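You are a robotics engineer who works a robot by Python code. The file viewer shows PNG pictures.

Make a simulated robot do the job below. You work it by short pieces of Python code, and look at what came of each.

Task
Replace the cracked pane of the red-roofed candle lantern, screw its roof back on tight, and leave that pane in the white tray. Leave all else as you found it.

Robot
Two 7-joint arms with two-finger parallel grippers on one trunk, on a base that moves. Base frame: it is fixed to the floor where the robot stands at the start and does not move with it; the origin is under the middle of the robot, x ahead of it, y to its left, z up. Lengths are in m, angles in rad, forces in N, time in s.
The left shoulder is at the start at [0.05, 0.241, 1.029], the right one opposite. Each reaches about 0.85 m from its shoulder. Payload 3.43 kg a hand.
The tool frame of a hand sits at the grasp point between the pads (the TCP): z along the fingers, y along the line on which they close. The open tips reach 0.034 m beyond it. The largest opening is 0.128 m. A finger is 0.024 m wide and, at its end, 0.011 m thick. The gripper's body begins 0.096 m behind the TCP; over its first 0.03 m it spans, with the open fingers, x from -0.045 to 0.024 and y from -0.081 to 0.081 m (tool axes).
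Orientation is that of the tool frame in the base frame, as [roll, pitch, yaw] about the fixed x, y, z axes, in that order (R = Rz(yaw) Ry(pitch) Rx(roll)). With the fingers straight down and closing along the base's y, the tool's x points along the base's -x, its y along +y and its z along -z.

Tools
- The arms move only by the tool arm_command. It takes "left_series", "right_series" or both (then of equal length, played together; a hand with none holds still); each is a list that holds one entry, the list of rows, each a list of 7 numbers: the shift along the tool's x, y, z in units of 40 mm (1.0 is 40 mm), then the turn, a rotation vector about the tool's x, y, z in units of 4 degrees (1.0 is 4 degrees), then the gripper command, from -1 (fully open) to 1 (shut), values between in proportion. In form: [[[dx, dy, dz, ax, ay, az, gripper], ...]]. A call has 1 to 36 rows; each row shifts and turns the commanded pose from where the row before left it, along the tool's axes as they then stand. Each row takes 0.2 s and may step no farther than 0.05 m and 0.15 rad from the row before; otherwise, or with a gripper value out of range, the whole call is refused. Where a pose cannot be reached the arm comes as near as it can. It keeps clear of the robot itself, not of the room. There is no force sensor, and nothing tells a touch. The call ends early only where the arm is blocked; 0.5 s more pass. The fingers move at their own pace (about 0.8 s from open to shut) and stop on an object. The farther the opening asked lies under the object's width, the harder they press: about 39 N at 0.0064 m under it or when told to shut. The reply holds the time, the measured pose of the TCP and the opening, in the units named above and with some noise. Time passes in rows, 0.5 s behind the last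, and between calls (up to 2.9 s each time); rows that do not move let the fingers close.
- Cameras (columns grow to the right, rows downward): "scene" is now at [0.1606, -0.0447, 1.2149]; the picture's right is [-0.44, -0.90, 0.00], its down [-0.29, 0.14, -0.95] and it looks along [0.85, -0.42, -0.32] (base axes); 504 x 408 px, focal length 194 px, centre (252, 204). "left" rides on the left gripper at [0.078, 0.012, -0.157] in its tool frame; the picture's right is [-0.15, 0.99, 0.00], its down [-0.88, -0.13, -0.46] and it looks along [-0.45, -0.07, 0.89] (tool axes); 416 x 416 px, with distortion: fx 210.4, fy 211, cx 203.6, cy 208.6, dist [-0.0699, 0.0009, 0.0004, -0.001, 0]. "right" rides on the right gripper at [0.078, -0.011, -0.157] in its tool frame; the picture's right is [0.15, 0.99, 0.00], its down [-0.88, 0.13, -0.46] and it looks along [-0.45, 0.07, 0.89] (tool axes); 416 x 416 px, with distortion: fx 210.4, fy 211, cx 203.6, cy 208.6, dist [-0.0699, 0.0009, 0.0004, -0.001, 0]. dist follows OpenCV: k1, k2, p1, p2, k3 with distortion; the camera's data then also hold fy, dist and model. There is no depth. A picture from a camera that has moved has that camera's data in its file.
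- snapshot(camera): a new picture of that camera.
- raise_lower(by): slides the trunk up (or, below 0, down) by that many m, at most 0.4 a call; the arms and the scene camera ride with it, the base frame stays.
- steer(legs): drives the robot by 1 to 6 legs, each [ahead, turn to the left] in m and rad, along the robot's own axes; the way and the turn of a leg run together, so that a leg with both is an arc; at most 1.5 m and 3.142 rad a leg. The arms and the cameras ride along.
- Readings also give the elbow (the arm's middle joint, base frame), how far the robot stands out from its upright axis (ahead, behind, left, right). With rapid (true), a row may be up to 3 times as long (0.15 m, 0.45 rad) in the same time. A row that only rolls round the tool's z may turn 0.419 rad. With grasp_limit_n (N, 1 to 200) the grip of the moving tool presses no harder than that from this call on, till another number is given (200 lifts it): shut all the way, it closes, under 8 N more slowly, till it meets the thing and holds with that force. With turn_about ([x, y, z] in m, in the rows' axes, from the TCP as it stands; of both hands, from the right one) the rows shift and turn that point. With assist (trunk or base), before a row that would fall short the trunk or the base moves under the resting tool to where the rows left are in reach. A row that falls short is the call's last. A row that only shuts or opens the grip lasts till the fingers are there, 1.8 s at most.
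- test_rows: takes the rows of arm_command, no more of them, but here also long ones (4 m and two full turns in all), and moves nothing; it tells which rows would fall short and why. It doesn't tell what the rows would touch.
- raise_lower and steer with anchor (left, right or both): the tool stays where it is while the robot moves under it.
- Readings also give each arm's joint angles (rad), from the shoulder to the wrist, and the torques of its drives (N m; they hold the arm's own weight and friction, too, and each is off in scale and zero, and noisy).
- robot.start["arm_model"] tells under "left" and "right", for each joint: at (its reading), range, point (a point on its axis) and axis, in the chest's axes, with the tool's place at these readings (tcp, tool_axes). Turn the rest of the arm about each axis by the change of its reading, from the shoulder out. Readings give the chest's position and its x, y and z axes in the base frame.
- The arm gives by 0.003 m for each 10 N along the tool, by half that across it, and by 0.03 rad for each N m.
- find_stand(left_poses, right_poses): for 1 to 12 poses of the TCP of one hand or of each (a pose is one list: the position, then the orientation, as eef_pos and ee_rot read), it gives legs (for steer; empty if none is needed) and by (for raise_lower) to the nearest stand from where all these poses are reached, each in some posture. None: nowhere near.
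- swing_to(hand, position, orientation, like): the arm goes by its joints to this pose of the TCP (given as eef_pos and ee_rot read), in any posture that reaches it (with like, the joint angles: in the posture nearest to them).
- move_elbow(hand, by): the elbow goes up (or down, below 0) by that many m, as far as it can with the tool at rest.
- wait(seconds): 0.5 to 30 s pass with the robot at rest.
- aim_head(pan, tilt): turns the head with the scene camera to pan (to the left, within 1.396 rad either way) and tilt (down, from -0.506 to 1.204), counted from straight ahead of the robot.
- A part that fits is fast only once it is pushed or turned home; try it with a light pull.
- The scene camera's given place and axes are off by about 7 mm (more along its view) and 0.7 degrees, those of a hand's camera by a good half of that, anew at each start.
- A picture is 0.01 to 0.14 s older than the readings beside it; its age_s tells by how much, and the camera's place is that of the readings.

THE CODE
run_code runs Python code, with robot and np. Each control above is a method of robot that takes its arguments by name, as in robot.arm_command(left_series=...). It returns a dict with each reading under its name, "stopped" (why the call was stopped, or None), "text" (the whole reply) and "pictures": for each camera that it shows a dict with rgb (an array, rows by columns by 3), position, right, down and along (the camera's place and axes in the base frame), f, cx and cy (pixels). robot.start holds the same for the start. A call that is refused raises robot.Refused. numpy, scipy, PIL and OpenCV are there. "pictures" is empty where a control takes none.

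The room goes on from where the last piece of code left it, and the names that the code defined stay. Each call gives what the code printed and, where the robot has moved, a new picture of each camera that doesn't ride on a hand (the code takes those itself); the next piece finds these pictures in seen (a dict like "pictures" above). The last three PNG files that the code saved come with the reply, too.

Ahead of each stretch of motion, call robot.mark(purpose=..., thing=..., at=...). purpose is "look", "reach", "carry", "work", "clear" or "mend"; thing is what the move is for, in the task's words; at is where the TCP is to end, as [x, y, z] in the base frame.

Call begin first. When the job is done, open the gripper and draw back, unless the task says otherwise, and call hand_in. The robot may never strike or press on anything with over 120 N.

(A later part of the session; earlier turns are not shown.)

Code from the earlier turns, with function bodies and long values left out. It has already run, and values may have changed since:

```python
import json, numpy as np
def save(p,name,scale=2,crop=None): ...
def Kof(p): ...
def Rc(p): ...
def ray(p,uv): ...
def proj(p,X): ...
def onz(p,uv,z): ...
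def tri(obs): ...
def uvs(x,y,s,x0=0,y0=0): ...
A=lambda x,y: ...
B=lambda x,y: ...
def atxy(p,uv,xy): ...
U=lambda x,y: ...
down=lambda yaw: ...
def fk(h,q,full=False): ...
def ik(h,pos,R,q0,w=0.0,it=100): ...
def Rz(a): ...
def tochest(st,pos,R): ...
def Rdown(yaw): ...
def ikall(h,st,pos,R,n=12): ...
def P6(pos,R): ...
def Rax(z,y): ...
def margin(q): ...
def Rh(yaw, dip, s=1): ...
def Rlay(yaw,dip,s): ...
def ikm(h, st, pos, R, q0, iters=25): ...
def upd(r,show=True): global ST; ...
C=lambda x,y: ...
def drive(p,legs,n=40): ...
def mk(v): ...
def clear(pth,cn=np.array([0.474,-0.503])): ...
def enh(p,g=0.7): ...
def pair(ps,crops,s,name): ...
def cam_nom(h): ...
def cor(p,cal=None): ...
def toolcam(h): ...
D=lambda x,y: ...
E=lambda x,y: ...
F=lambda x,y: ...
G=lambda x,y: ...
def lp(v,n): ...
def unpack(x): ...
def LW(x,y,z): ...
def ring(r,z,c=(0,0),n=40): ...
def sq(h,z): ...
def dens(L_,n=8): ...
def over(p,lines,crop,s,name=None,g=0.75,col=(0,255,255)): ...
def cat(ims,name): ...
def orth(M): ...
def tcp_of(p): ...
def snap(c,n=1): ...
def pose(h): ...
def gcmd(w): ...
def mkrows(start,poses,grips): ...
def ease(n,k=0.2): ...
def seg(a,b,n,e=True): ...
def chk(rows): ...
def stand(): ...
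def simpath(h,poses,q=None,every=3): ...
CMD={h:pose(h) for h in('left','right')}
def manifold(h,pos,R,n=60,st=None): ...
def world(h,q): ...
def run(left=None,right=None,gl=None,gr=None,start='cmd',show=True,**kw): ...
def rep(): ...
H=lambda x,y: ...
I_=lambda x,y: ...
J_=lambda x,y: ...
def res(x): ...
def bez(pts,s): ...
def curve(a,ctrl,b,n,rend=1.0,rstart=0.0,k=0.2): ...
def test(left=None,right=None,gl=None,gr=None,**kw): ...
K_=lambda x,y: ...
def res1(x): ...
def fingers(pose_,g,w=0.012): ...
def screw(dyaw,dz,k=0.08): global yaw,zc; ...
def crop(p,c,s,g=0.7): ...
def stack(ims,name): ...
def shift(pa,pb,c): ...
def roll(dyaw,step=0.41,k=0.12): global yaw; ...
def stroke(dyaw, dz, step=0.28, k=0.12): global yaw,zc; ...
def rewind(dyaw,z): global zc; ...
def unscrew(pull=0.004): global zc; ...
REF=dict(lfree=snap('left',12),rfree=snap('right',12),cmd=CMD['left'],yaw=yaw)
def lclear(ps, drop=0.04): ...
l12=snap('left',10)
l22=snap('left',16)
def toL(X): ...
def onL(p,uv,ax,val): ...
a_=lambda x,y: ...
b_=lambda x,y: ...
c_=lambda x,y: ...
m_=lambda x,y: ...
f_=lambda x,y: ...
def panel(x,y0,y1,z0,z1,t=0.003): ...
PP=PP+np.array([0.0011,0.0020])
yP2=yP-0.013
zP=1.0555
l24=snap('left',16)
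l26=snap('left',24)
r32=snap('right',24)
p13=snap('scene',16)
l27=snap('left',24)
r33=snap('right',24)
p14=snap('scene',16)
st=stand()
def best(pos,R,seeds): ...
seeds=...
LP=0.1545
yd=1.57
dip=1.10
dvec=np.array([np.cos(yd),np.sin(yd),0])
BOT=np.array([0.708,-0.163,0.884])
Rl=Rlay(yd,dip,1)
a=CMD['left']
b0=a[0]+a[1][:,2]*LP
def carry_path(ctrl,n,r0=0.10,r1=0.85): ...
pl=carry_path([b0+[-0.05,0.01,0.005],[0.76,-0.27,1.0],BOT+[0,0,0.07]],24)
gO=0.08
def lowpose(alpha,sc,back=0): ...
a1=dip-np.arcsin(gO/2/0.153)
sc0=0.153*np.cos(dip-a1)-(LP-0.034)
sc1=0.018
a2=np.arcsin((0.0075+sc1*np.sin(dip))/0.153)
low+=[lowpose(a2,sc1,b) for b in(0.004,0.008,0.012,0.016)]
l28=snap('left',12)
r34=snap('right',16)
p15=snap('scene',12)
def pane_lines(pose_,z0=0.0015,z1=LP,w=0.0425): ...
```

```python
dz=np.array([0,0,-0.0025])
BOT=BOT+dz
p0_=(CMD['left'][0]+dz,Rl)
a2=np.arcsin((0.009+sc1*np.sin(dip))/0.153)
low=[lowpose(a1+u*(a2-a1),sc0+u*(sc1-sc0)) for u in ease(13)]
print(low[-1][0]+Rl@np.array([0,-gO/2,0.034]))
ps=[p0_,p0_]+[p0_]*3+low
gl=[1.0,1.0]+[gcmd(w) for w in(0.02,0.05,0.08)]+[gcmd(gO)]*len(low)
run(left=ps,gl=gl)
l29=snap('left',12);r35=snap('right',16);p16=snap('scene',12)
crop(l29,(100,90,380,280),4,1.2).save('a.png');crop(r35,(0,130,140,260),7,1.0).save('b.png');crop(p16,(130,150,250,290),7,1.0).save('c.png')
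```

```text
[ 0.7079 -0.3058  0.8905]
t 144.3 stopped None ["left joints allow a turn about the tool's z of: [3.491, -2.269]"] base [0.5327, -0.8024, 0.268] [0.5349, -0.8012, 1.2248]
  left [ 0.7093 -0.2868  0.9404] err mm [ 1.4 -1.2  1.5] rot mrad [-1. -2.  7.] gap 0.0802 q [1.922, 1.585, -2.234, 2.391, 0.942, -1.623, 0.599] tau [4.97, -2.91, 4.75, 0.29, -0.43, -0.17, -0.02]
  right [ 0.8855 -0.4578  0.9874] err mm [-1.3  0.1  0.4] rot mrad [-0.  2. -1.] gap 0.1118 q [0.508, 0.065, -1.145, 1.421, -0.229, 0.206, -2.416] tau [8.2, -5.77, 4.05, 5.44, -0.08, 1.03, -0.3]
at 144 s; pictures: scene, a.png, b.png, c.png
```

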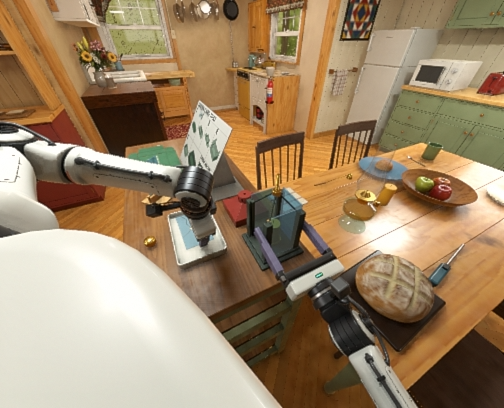

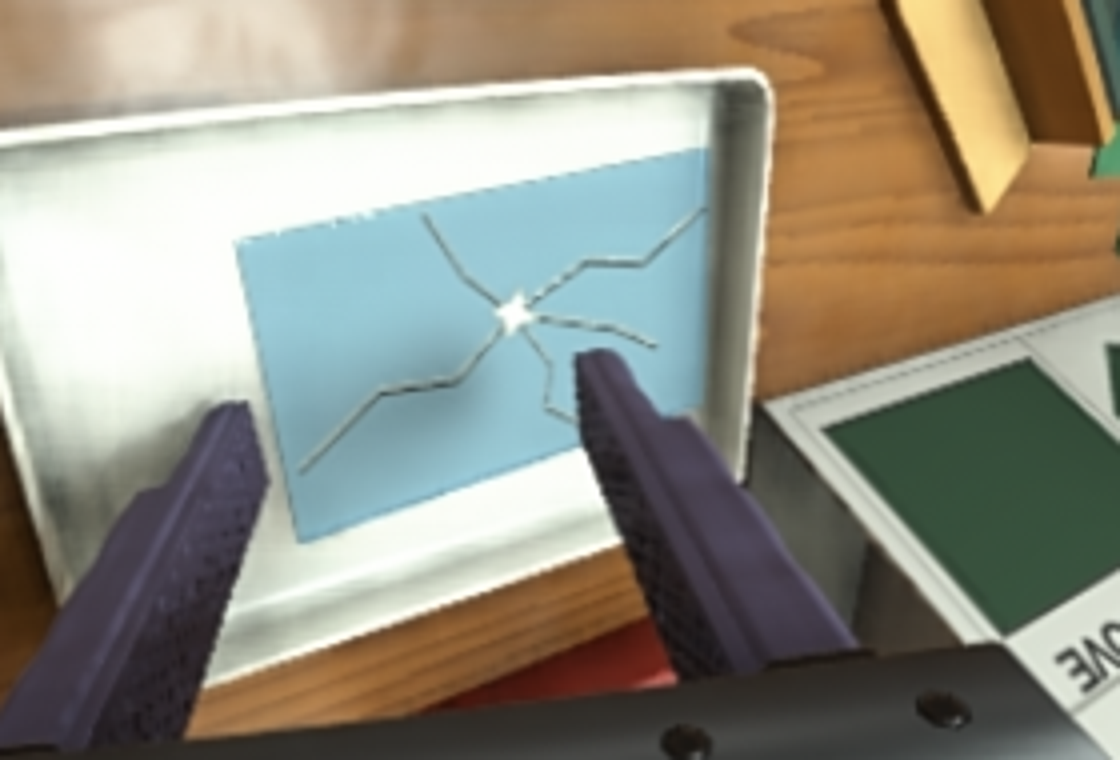

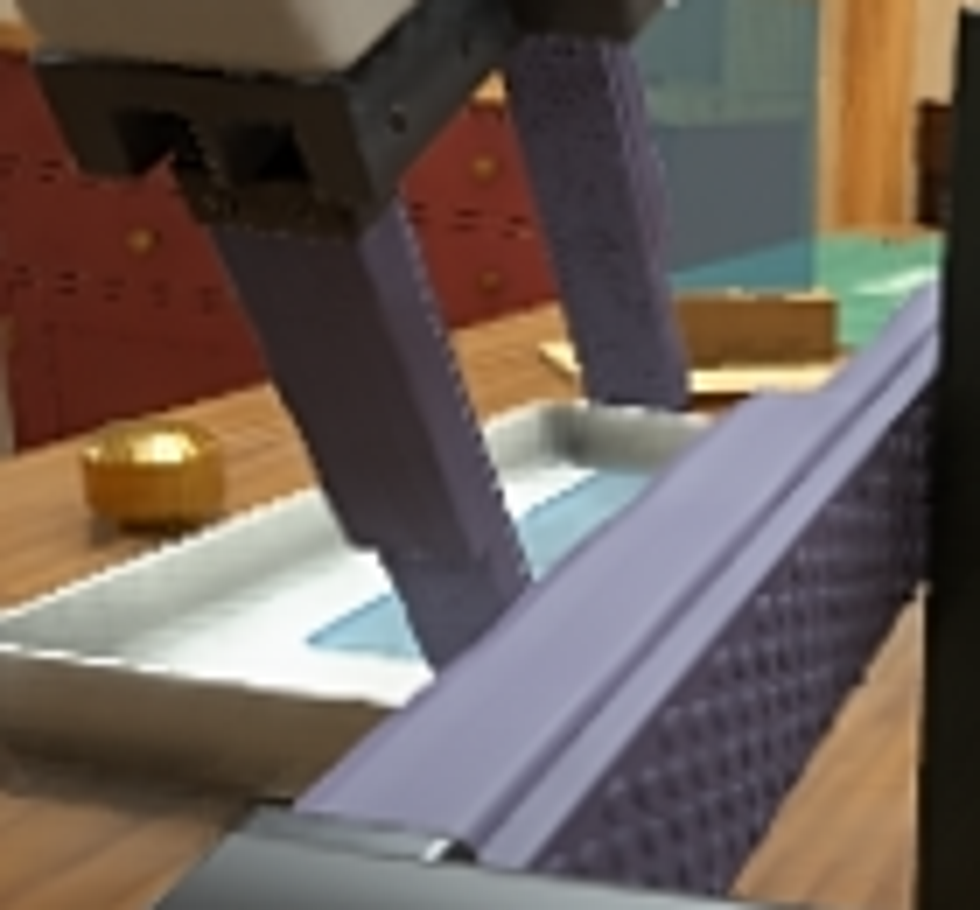

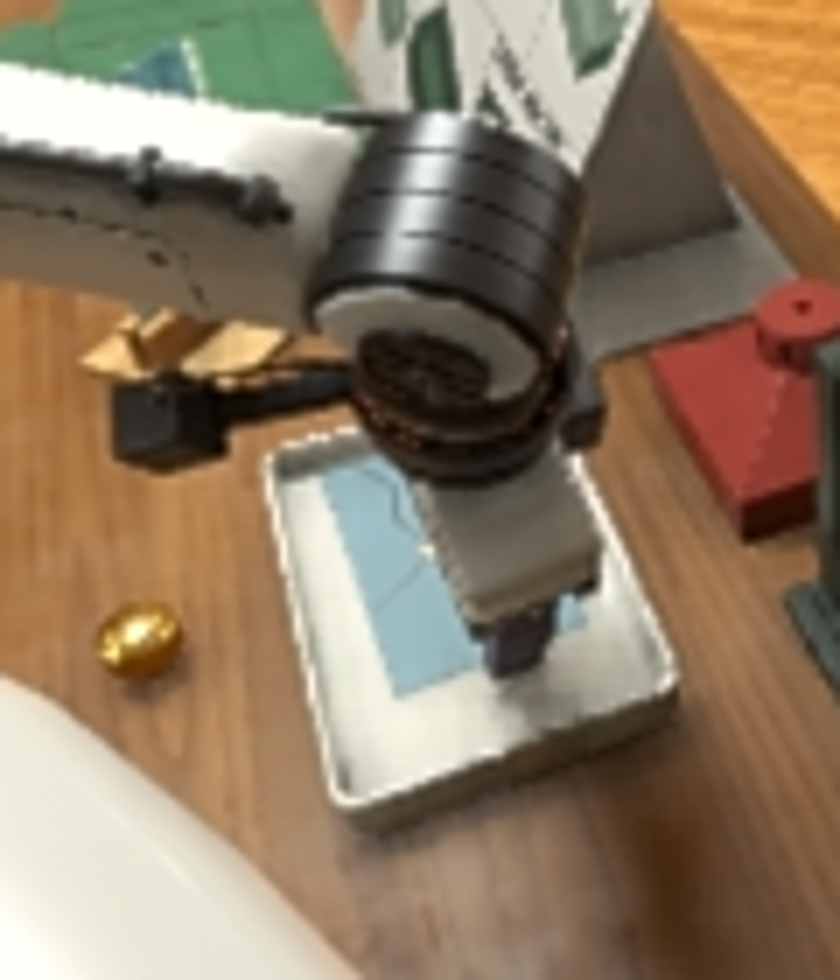

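```python
SP=np.array([0.6396,0.006]); yS=0.66
a=CMD['left']
pl=curve(a,[a[0]+[0,0.01,0.06],[0.69,-0.17,1.09],np.r_[SP+[0.005,-0.03],1.115]],(np.r_[SP,1.092],Rdown(yS)),20,rstart=0.03,rend=0.8)
for p,R in pl: print((p+R@np.array([0,-0.04,0.034])).round(3),end=' ')
simpath('left',pl,every=4)
t=test(left=pl+seg(pl[-1],(np.r_[SP,1.04],Rdown(yS)),2))
if 'every row' in t['text']:
    robot.mark(purpose="reach",thing="new pane in its stand",at=[*SP,1.041])
    run(left=pl,gl=[gcmd(0.08)]*5+[gcmd(0.02)]*(len(pl)-5))
    l30=snap('left',16);r36=snap('right',16);p17=snap('scene',12)
    crop(l30,(130,90,280,270),6,0.8).save('a.png');crop(r36,(60,80,140,200),8,0.8).save('b.png');crop(p17,(115,110,235,280),6,1.0).save('c.png')
```

```text
[ 0.708 -0.305  0.896] [ 0.708 -0.301  0.907] [ 0.708 -0.295  0.922] [ 0.708 -0.284  0.94 ] [ 0.707 -0.272  0.956] [ 0.705 -0.257  0.971] [ 0.704 -0.242  0.985] [ 0.702 -0.226  0.998] [ 0.699 -0.209  1.01 ] [ 0.697 -0.192  1.021] [ 0.694 -0.174  1.031] [ 0.692 -0.155  1.04 ] [ 0.689 -0.137  1.048] [ 0.685 -0.117  1.055] [ 0.682 -0.097  1.061] [ 0.677 -0.077  1.064] [ 0.672 -0.057  1.065] [ 0.668 -0.041  1.064] [ 0.665 -0.031  1.061] [ 0.664 -0.026  1.058] 0 [ 1.93  1.6  -2.22  2.4   0.95 -1.64  0.58] 0.0 [ 0.45 -0.25  1.22]
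4 [ 2.08  1.73 -2.05  2.27  1.19 -1.77  0.4 ] 0.0 [ 0.42 -0.26  1.2 ]
8 [ 2.19  1.76 -1.91  1.96  1.34 -1.88  0.24] 0.0 [ 0.41 -0.27  1.2 ]
12 [ 2.24  1.68 -1.85  1.52  1.39 -1.94  0.09] 0.0 [ 0.43 -0.26  1.21]
16 [ 2.23  1.51 -1.86  0.98  1.39 -1.9  -0.17] 0.0 [ 0.47 -0.25  1.24]
19 [ 2.17  1.42 -1.89  0.74  1.42 -1.82 -0.32] 0.0 [ 0.49 -0.25  1.26]
left (22, np.float64(0.026), np.float64(0.061))
every row is in reach
t 148.7 stopped None ["left joints allow a turn about the tool's z of: [2.618, -3.316]"] base [0.5327, -0.8024, 0.268] [0.5335, -0.8022, 1.2292]
  left [0.638  0.0038 1.0942] err mm [-1.6 -2.2  2.2] rot mrad [-4.  1.  5.] gap 0.0198 q [2.039, 1.426, -1.714, 0.737, 1.375, -1.834, -0.325] tau [6.87, -7.31, 4.6, 1.16, 0.0, 0.12, -0.05]
  right [ 0.8854 -0.4579  0.9873] err mm [-1.3  0.1  0.3] rot mrad [ 1.  2. -2.] gap 0.1118 q [0.501, 0.061, -1.14, 1.407, -0.23, 0.22, -2.423] tau [8.64, -5.82, 3.89, 5.54, -0.04, 1.09, -0.2]
at 149 s; pictures: scene, a.png, b.png, c.png
```

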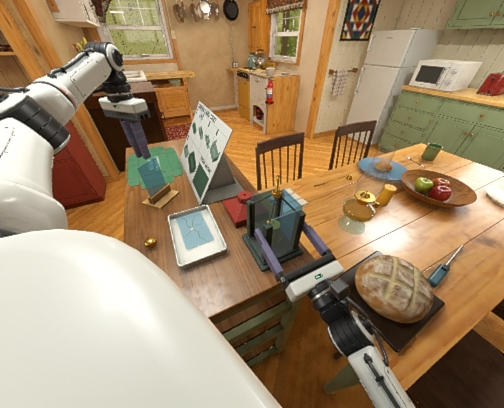

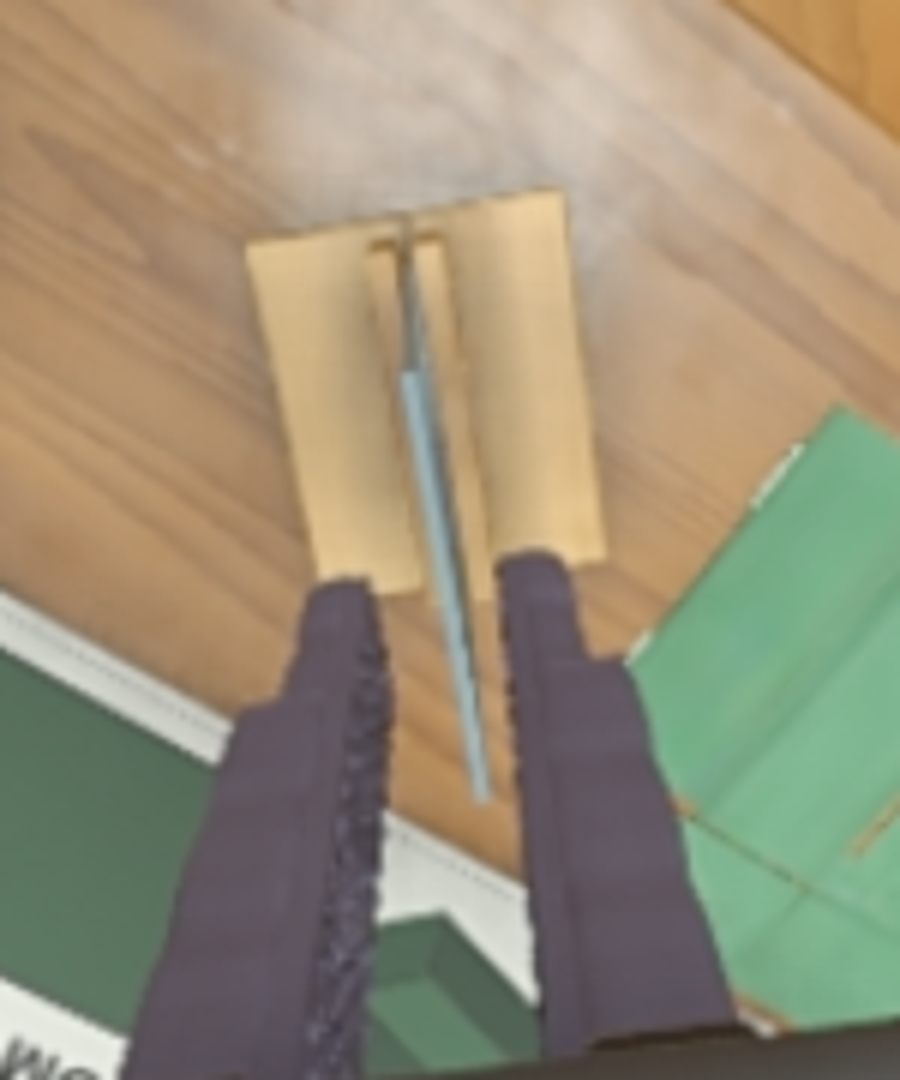

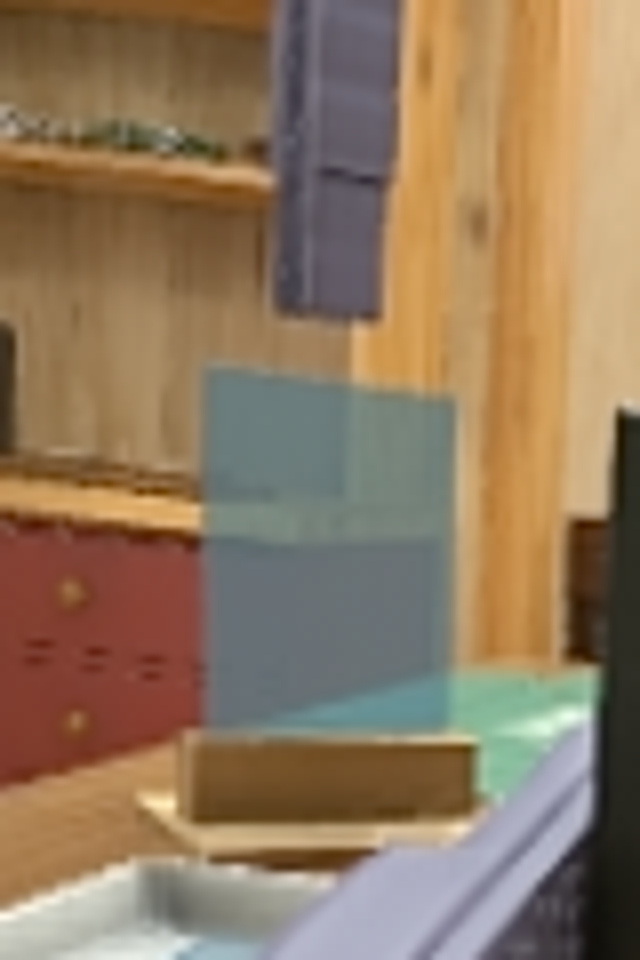

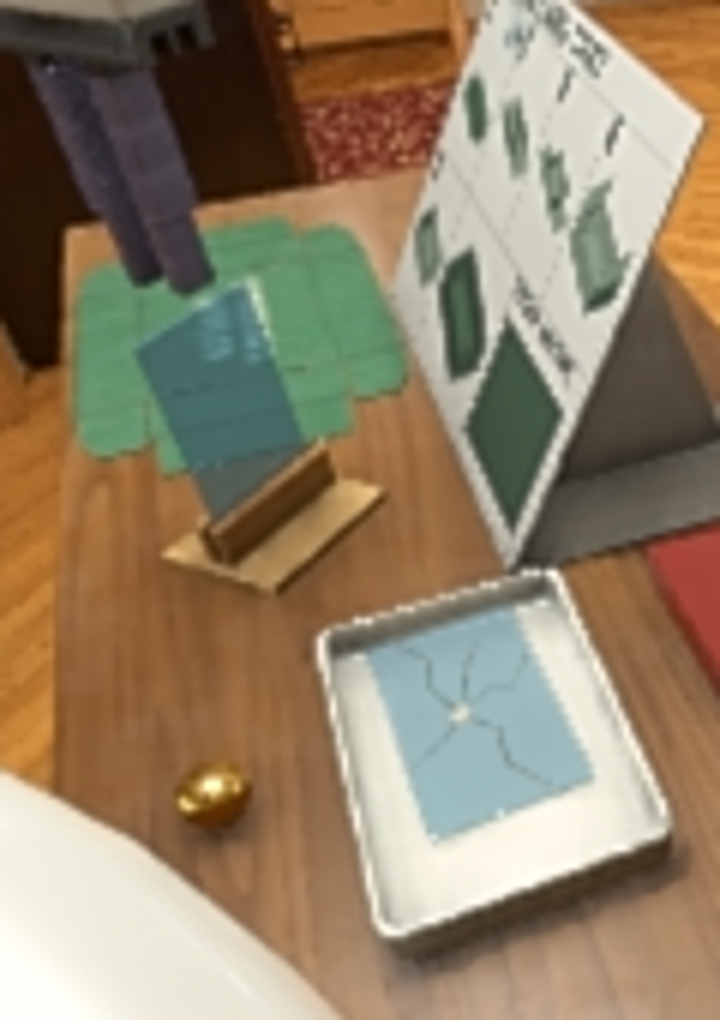

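```python
TC=cor(toolcam('left'))
def edge_tool(uv1,uv2,W=0.085):
    f=lambda z: np.linalg.norm(onz(TC,uv1,z)-onz(TC,uv2,z))-W
    from scipy.optimize import brentq
    z=brentq(f,-0.05,0.2);A_,B_=onz(TC,uv1,z),onz(TC,uv2,z);d=A_-B_
    return ((A_+B_)/2*1e3).round(1),round(np.arctan2(d[1],d[0])*1e3,1)
print('old pre',edge_tool(m_(522,246),m_(587,686)))
print('old grip',edge_tool(uvs(184,235,6,165,120),uvs(268,752,6,165,120)))
print('new pre',edge_tool(uvs(410,370,6,130,90),uvs(484,803,6,130,90)))
print('slot',[onz(TC,uvs(*uv,6,130,90),0.206) for uv in[(245,243),(562,186),(608,560),(318,603)]],onz(TC,uvs(407,245,6,130,90),0.18))
print(tri([(cor(r36),uvs(203,366,8,60,80)),(cor(l30),uvs(410,370,6,130,90))]),tri([(cor(r36),uvs(457,400,8,60,80)),(cor(l30),uvs(484,803,6,130,90))]))
cat([crop(l30,(188,120,212,165),20,0.8),crop(l30,(196,195,220,240),20,0.8)],'a.png')
```

```text
old pre (array([-1.6, -1.4, 48.2]), np.float64(16.7))
old grip (array([ 0.9, -0.1,  4.5]), np.float64(7.4))
new pre (array([-2.9,  0.7, 50.8]), np.float64(-8.8))
slot [array([ 0.0498, -0.0489,  0.206 ]), array([0.0513, 0.0399, 0.206 ]), array([-0.0583,  0.0418,  0.206 ]), array([-0.059 , -0.0495,  0.206 ])] [ 0.0452 -0.0032  0.18  ]
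(array([ 0.6069, -0.0205,  1.0403]), [array([ 0.2, -0. ]), array([ 0. , -0.4])]) (array([0.6737, 0.0331, 1.0403]), [array([ 0.3, -0.1]), array([ 0.1, -0.6])])
at 149 s; pictures: a.png
```

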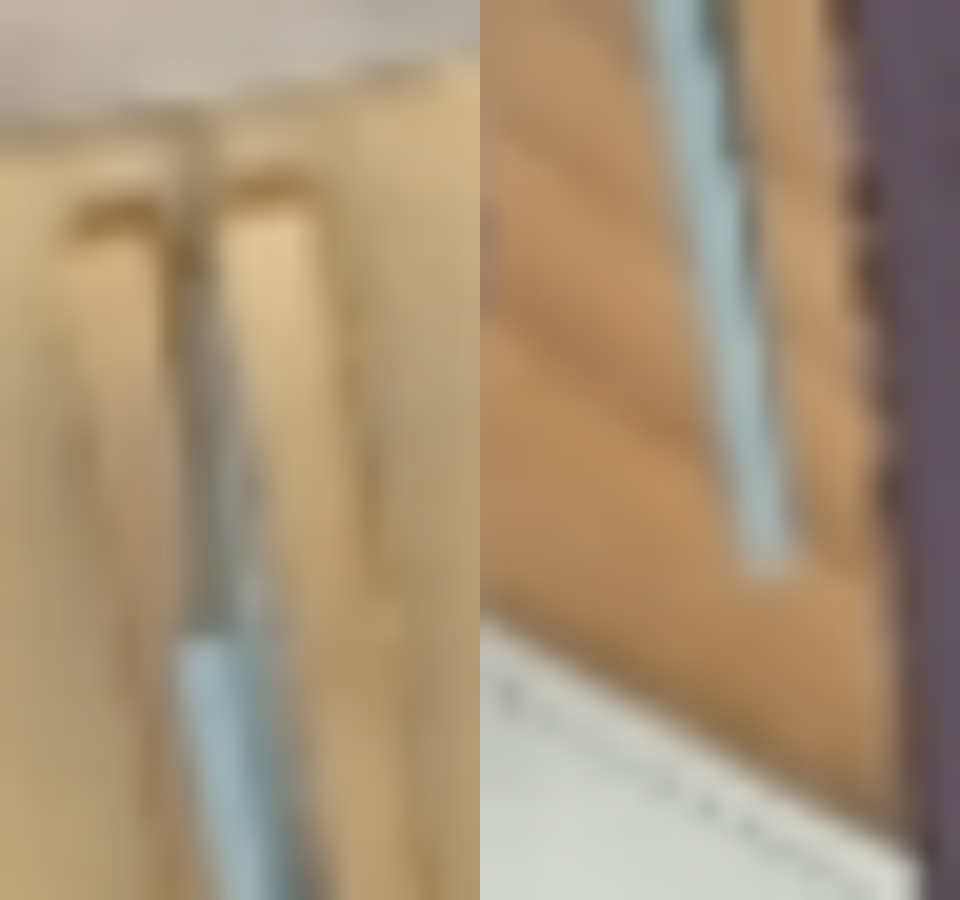

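```python
R_=CMD['left'][1]
SP2=CMD['left'][0][:2]+(R_@np.array([-0.0033,-0.0022,0]))[:2]; yS2=yS+0.010
run(left=seg(CMD['left'],(np.r_[SP2,1.0415],Rdown(yS2)),6))
l31=snap('left',16);r37=snap('right',16)
cat([crop(l24,(175,145,235,255),9,0.7),crop(l31,(175,145,235,255),9,0.7)],'a.png');crop(r37,(60,80,140,200),8,0.8).save('b.png')
```

```text
t 150.2 stopped None ["left joints allow a turn about the tool's z of: [2.618, -3.142]"] base [0.5327, -0.8024, 0.268] [0.5336, -0.8021, 1.2292]
  left [0.6418 0.0045 1.0423] err mm [-1.7 -1.8  0.8] rot mrad [-1.  3.  7.] gap 0.0198 q [1.892, 1.468, -1.744, 0.792, 1.489, -1.7, -0.278] tau [6.85, -4.84, 4.84, 0.42, 0.09, 0.07, -0.01]
  right [ 0.8854 -0.4579  0.9873] err mm [-1.3  0.1  0.3] rot mrad [ 1.  2. -2.] gap 0.1118 q [0.501, 0.061, -1.141, 1.408, -0.23, 0.218, -2.421] tau [9.53, -5.66, 3.22, 5.77, 0.04, 1.03, -0.1]
at 150 s; pictures: scene, a.png, b.png
```

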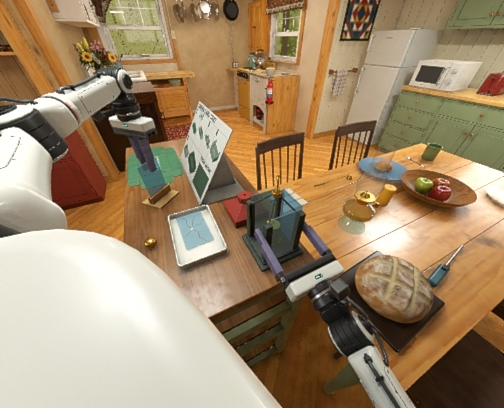

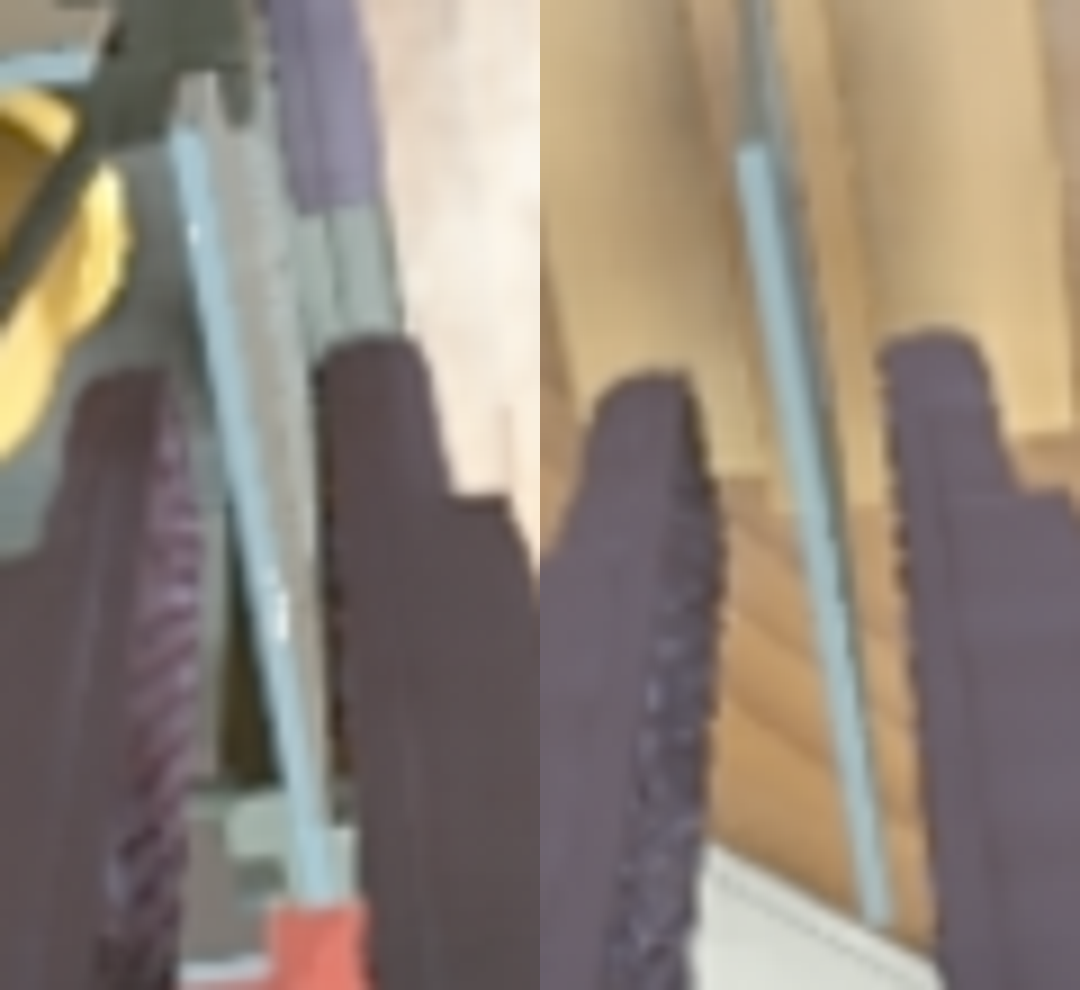

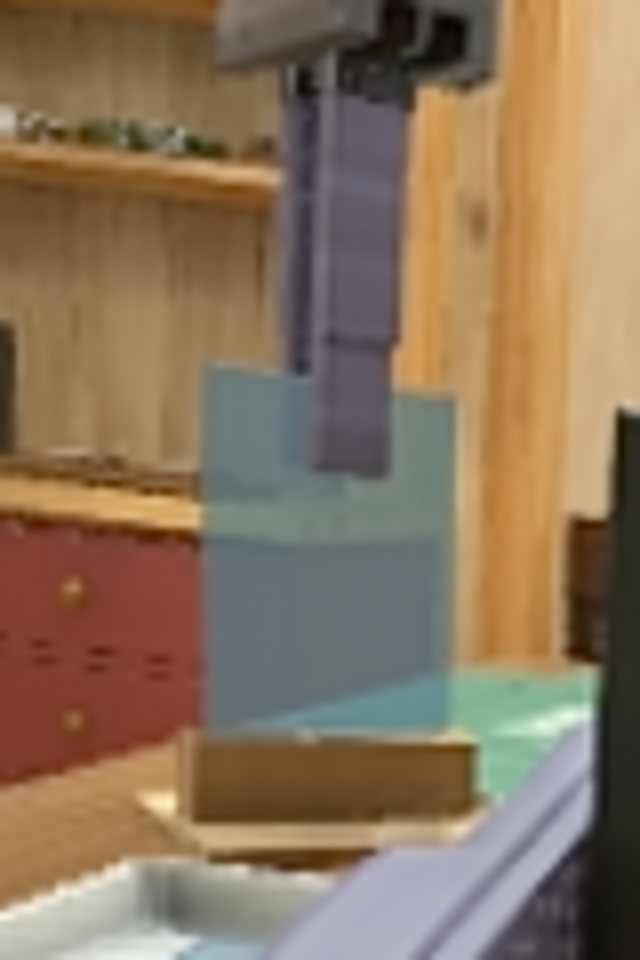

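```python
robot.mark(purpose="carry",thing="new pane, to the lantern",at=[*PP,zP+0.15])
ps=[CMD['left']]+seg(CMD['left'],(np.r_[SP2,1.0415+0.045],Rdown(yS2)),7)
run(left=ps,gl=1.0)
l32=snap('left',24);r38=snap('right',16)
cat([crop(l27,(180,120,220,215),11,0.7),crop(l28,(180,120,220,215),11,1.0),crop(l32,(180,120,220,215),11,0.9)],'a.png');cat([crop(r37,(60,80,140,200),7,0.8),crop(r38,(60,80,140,200),7,0.8)],'b.png')
```

```text
t 152.7 stopped None ["left joints allow a turn about the tool's z of: [2.618, -3.316]"] base [0.5327, -0.8024, 0.268] [0.5336, -0.802, 1.2292]
  left [0.6428 0.005  1.0892] err mm [-0.7 -1.3  2.7] rot mrad [-0.  4.  6.] gap 0.0021 q [1.984, 1.422, -1.672, 0.738, 1.379, -1.822, -0.307] tau [7.83, -6.6, 4.71, 0.96, -0.05, -0.08, 0.04]
  right [ 0.8854 -0.4578  0.9873] err mm [-1.3  0.1  0.3] rot mrad [ 0.  2. -2.] gap 0.1118 q [0.499, 0.061, -1.141, 1.408, -0.23, 0.218, -2.423] tau [9.83, -5.39, 2.29, 5.78, 0.09, 0.97, 0.07]
at 153 s; pictures: scene, a.png, b.png
```

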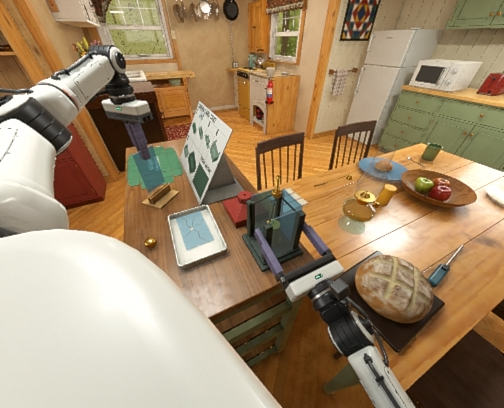

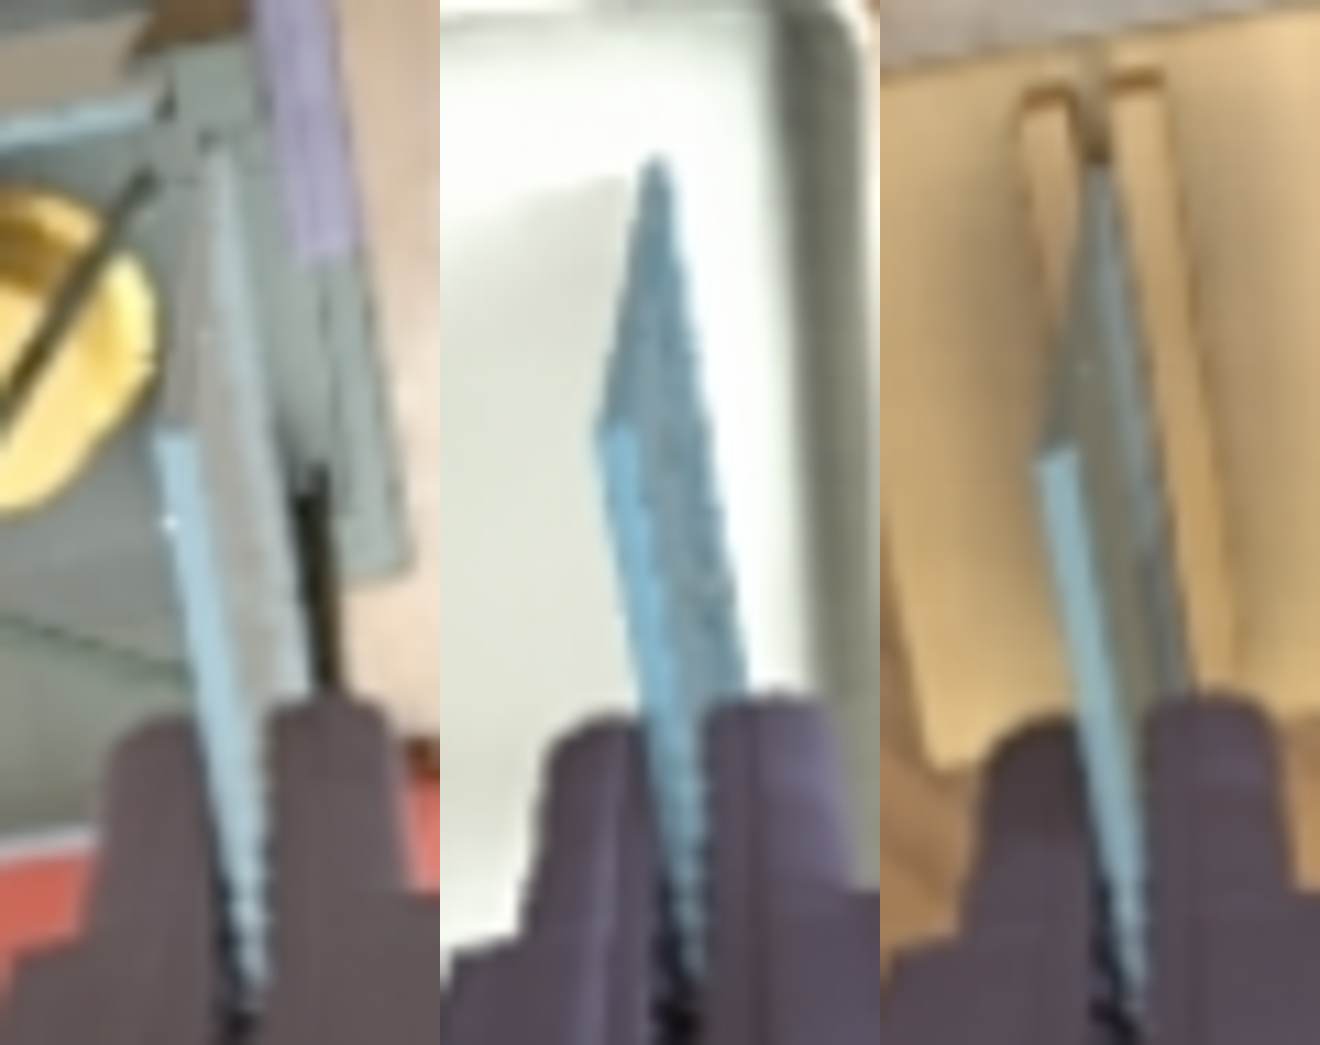

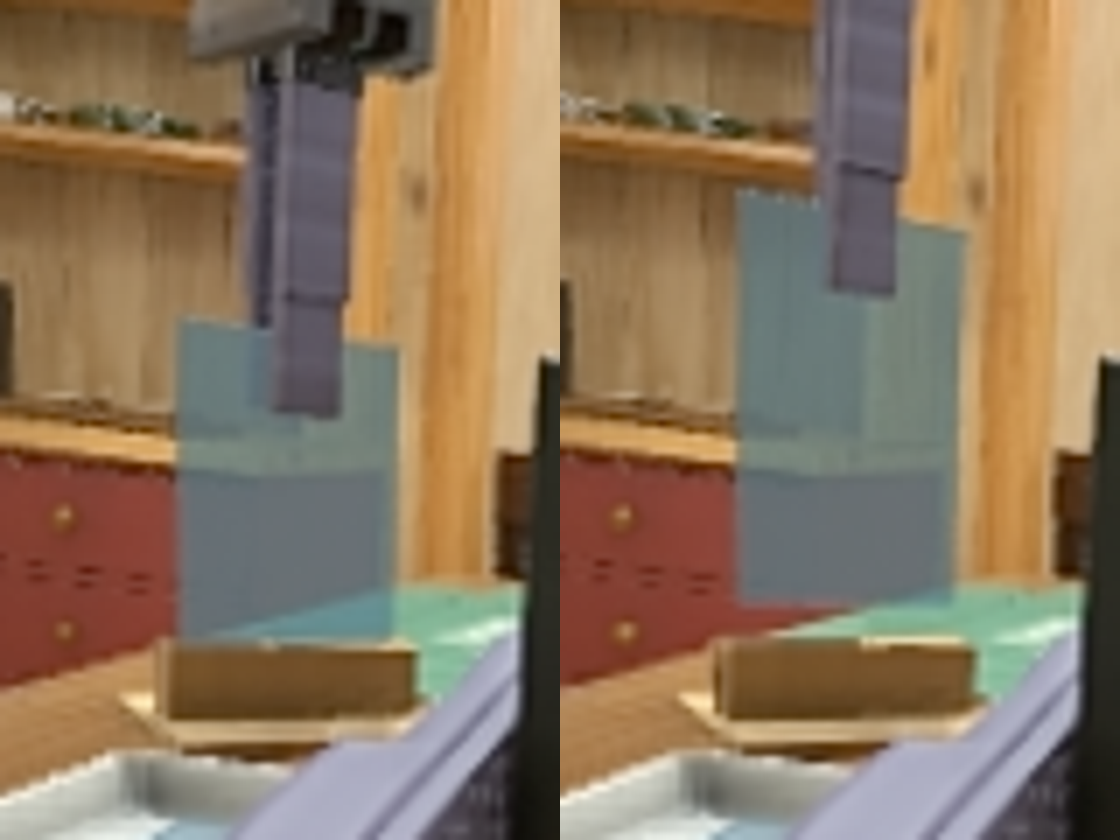

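```python
a=CMD['left'];Rp=Rdown(yP2)
PN=PP+(Rp@np.array([0.0015,0,0]))[:2]
tgt=np.r_[PN,zP+0.150]
pl=curve(a,[[0.66,-0.07,1.10],[0.74,-0.24,1.12],tgt+[-0.06,0.05,0.01],tgt+[-0.02,0.0,0.012]],(tgt,Rp),26,rend=0.75)
for p,R in pl[8:]:
    c=[p+R@np.array([s*0.043,0,LP]) for s in(-1,1)]; print(np.round(toL(c[0]),3),np.round(toL(c[1]),3),end=' | ')
t=test(left=pl)
if 'every row' in t['text']:
    run(left=pl)
    l33=snap('left',24);r39=snap('right',24);p18=snap('scene',16)
    cat([crop(l27,(175,115,225,185),12,0.6),crop(l33,(175,115,225,185),12,0.6)],'a.png');cat([crop(r33,(130,90,180,150),12),crop(r39,(130,90,180,150),12)],'b.png');cat([crop(p14,(240,140,290,240),10),crop(p18,(240,140,290,240),10)],'c.png')
```

```text
[-0.194  0.297  0.962] [-0.234  0.221  0.962] | [-0.187  0.279  0.967] [-0.223  0.201  0.967] | [-0.179  0.261  0.973] [-0.212  0.182  0.973] | [-0.172  0.244  0.98 ] [-0.2    0.163  0.98 ] | [-0.165  0.226  0.986] [-0.189  0.144  0.986] | [-0.157  0.209  0.993] [-0.177  0.125  0.993] | [-0.15   0.191  1.   ] [-0.166  0.107  1.   ] | [-0.142  0.174  1.007] [-0.154  0.088  1.007] | [-0.135  0.156  1.015] [-0.142  0.07   1.015] | [-0.127  0.139  1.022] [-0.13   0.053  1.022] | [-0.118  0.121  1.03 ] [-0.119  0.035  1.03 ] | [-0.107  0.104  1.037] [-0.108  0.018  1.037] | [-0.096  0.087  1.044] [-0.097  0.001  1.044] | [-0.084  0.071  1.051] [-0.085 -0.015  1.051] | [-0.072  0.058  1.054] [-0.073 -0.028  1.054] | [-0.062  0.049  1.055] [-0.063 -0.037  1.055] | [-0.054  0.045  1.053] [-0.055 -0.041  1.053] | [-0.049  0.044  1.051] [-0.05  -0.042  1.051] | left (26, np.float64(0.0215), np.float64(0.049))
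every row is in reach
t 160.2 stopped None ["left joints allow a turn about the tool's z of: [5.061, -1.396]"] base [0.5327, -0.8024, 0.268] [0.5345, -0.804, 1.2292]
  left [ 0.8418 -0.4057  1.2077] err mm [ 1.3 -2.1  2.2] rot mrad [-2. -3.  1.] gap 0.0021 q [-0.337, 2.356, 0.616, 1.77, 2.316, -1.55, 1.792] tau [10.15, 5.12, 5.04, -3.93, 0.04, 0.15, 0.07]
  right [ 0.8855 -0.4576  0.9873] err mm [-1.2  0.4  0.3] rot mrad [ 1.  2. -2.] gap 0.1118 q [0.506, 0.063, -1.145, 1.414, -0.22, 0.213, -2.426] tau [10.06, -5.43, 2.87, 5.53, 0.14, 0.98, 0.06]
at 160 s; pictures: scene, a.png, b.png, c.png
```

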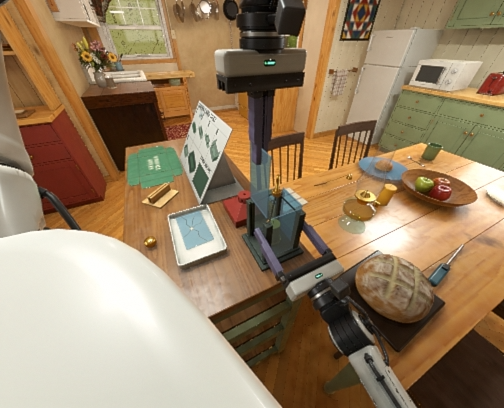

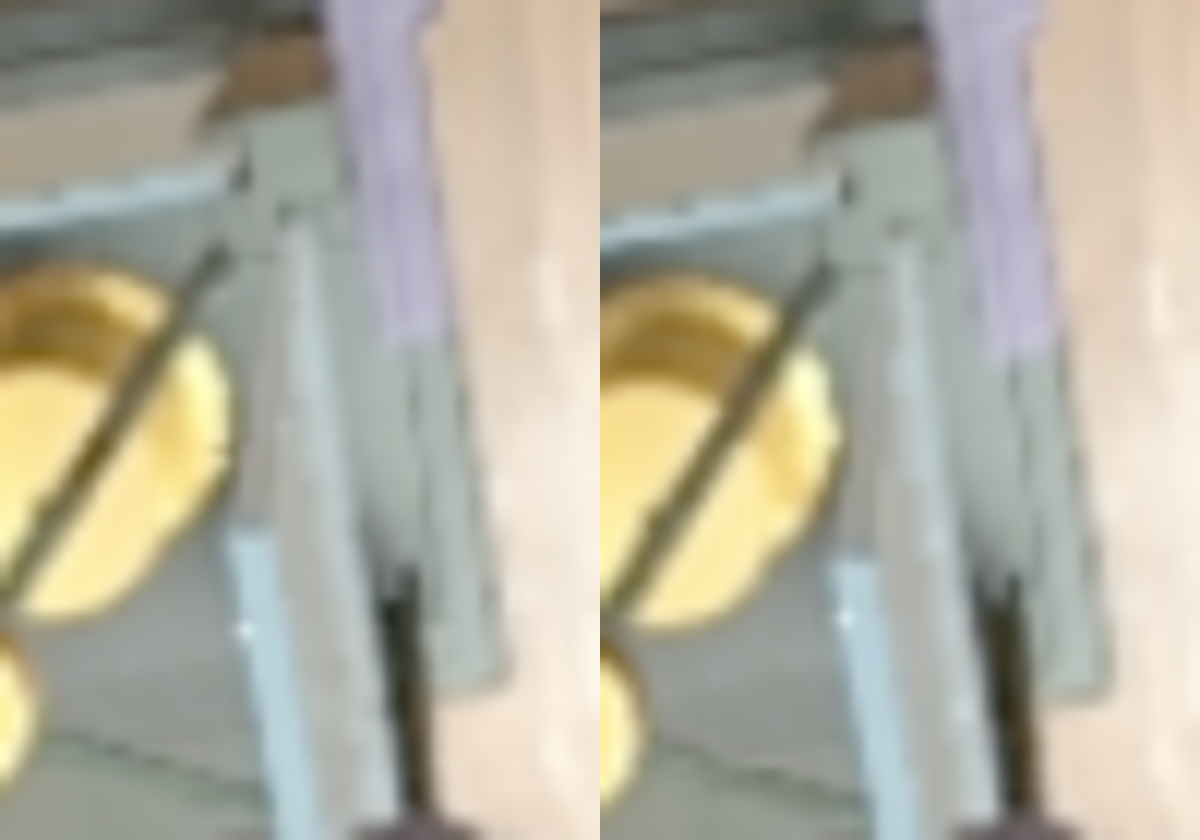

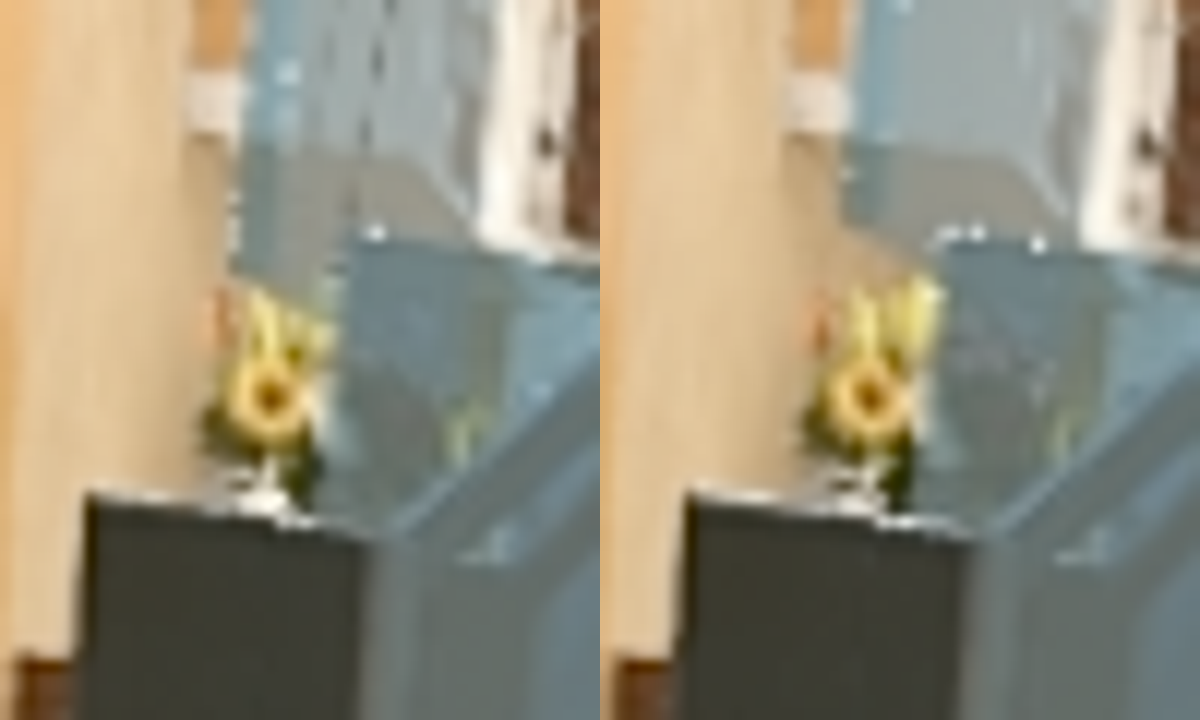

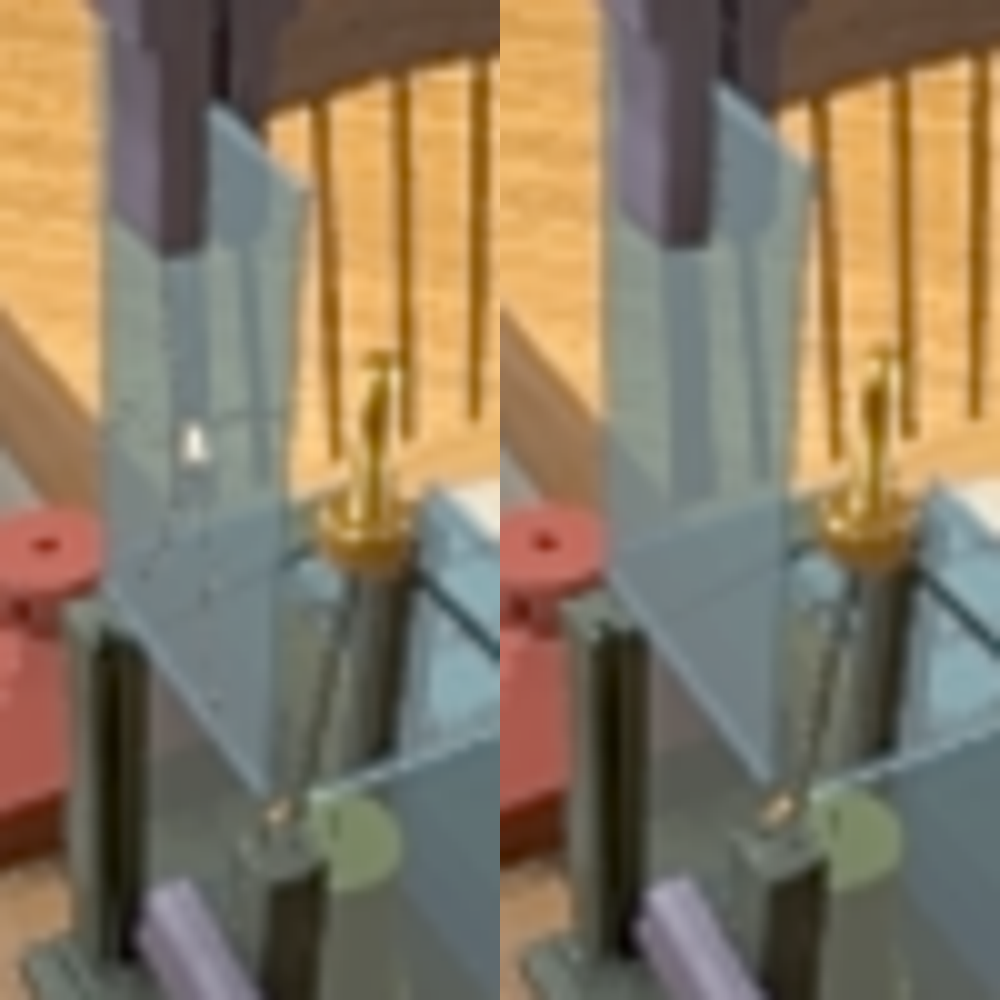

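```python
robot.mark(purpose="work",thing="new pane, into the grooves",at=[*PN,zP-0.002])
PN=PN+np.array([-0.0002,0])
run(left=seg(CMD['left'],(np.r_[PN,zP+0.1355],Rp),4))
l34=snap('left',24);r40=snap('right',24);p19=snap('scene',16)
cat([crop(l26,(175,115,225,185),12,0.6),crop(l34,(175,115,225,185),12,0.6)],'a.png');cat([crop(r32,(130,90,180,150),12),crop(r40,(130,90,180,150),12)],'b.png');cat([crop(p13,(240,140,290,240),10),crop(p19,(240,140,290,240),10)],'c.png')
def edgepos(p,row0,row1,c0,c1):
    g=(p['rgb'][...,0]-p['rgb'][...,2])[row0:row1,c0:c1]
    out=[]
    for r_ in g:
        d=-np.diff(r_);i=int(np.argmax(d));lo_,hi_=max(i-2,0),min(i+3,len(d));w=np.clip(d[lo_:hi_],0,None);out.append(c0+.5+(w*np.arange(lo_,hi_)).sum()/w.sum())
    return np.mean(out)
for p in (r32,r33,r39,r40): print([round(edgepos(p,*a_),2) for a_ in[(102,108,144,156),(84,94,146,158),(20,30,150,162)]], round(edgepos(p,140,160,130,142),2))
print('left cam lantern shift',shift(l26,l34,(150,125,190,175)),shift(l27,l33,(150,125,190,175)))
```

```text
t 161.3 stopped None ["left joints allow a turn about the tool's z of: [5.061, -1.396]"] base [0.5327, -0.8024, 0.268] [0.5344, -0.8039, 1.2292]
  left [ 0.8416 -0.4045  1.1932] err mm [ 1.2 -0.9  2.2] rot mrad [-2. -3.  1.] gap 0.0021 q [-0.346, 2.34, 0.599, 1.805, 2.293, -1.513, 1.803] tau [9.21, 5.18, 4.93, -3.55, 0.02, 0.02, 0.06]
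  right [ 0.8855 -0.4576  0.9873] err mm [-1.3  0.4  0.3] rot mrad [ 1.  2. -2.] gap 0.1118 q [0.504, 0.063, -1.145, 1.414, -0.22, 0.213, -2.426] tau [8.46, -5.59, 3.56, 5.72, -0.03, 0.97, -0.16]
[np.float64(147.45), np.float64(149.36), np.float64(154.71)] 132.15
[np.float64(149.0), np.float64(150.51), np.float64(156.31)] 132.15
[np.float64(149.61), np.float64(150.82), np.float64(156.71)] 132.11
[np.float64(148.7), np.float64(150.2), np.float64(155.86)] 132.33
left cam lantern shift (array([ 1.26, -0.38]), 0.984) (array([0.7 , 1.14]), 0.99)
at 161 s; pictures: scene, a.png, b.png, c.png
```

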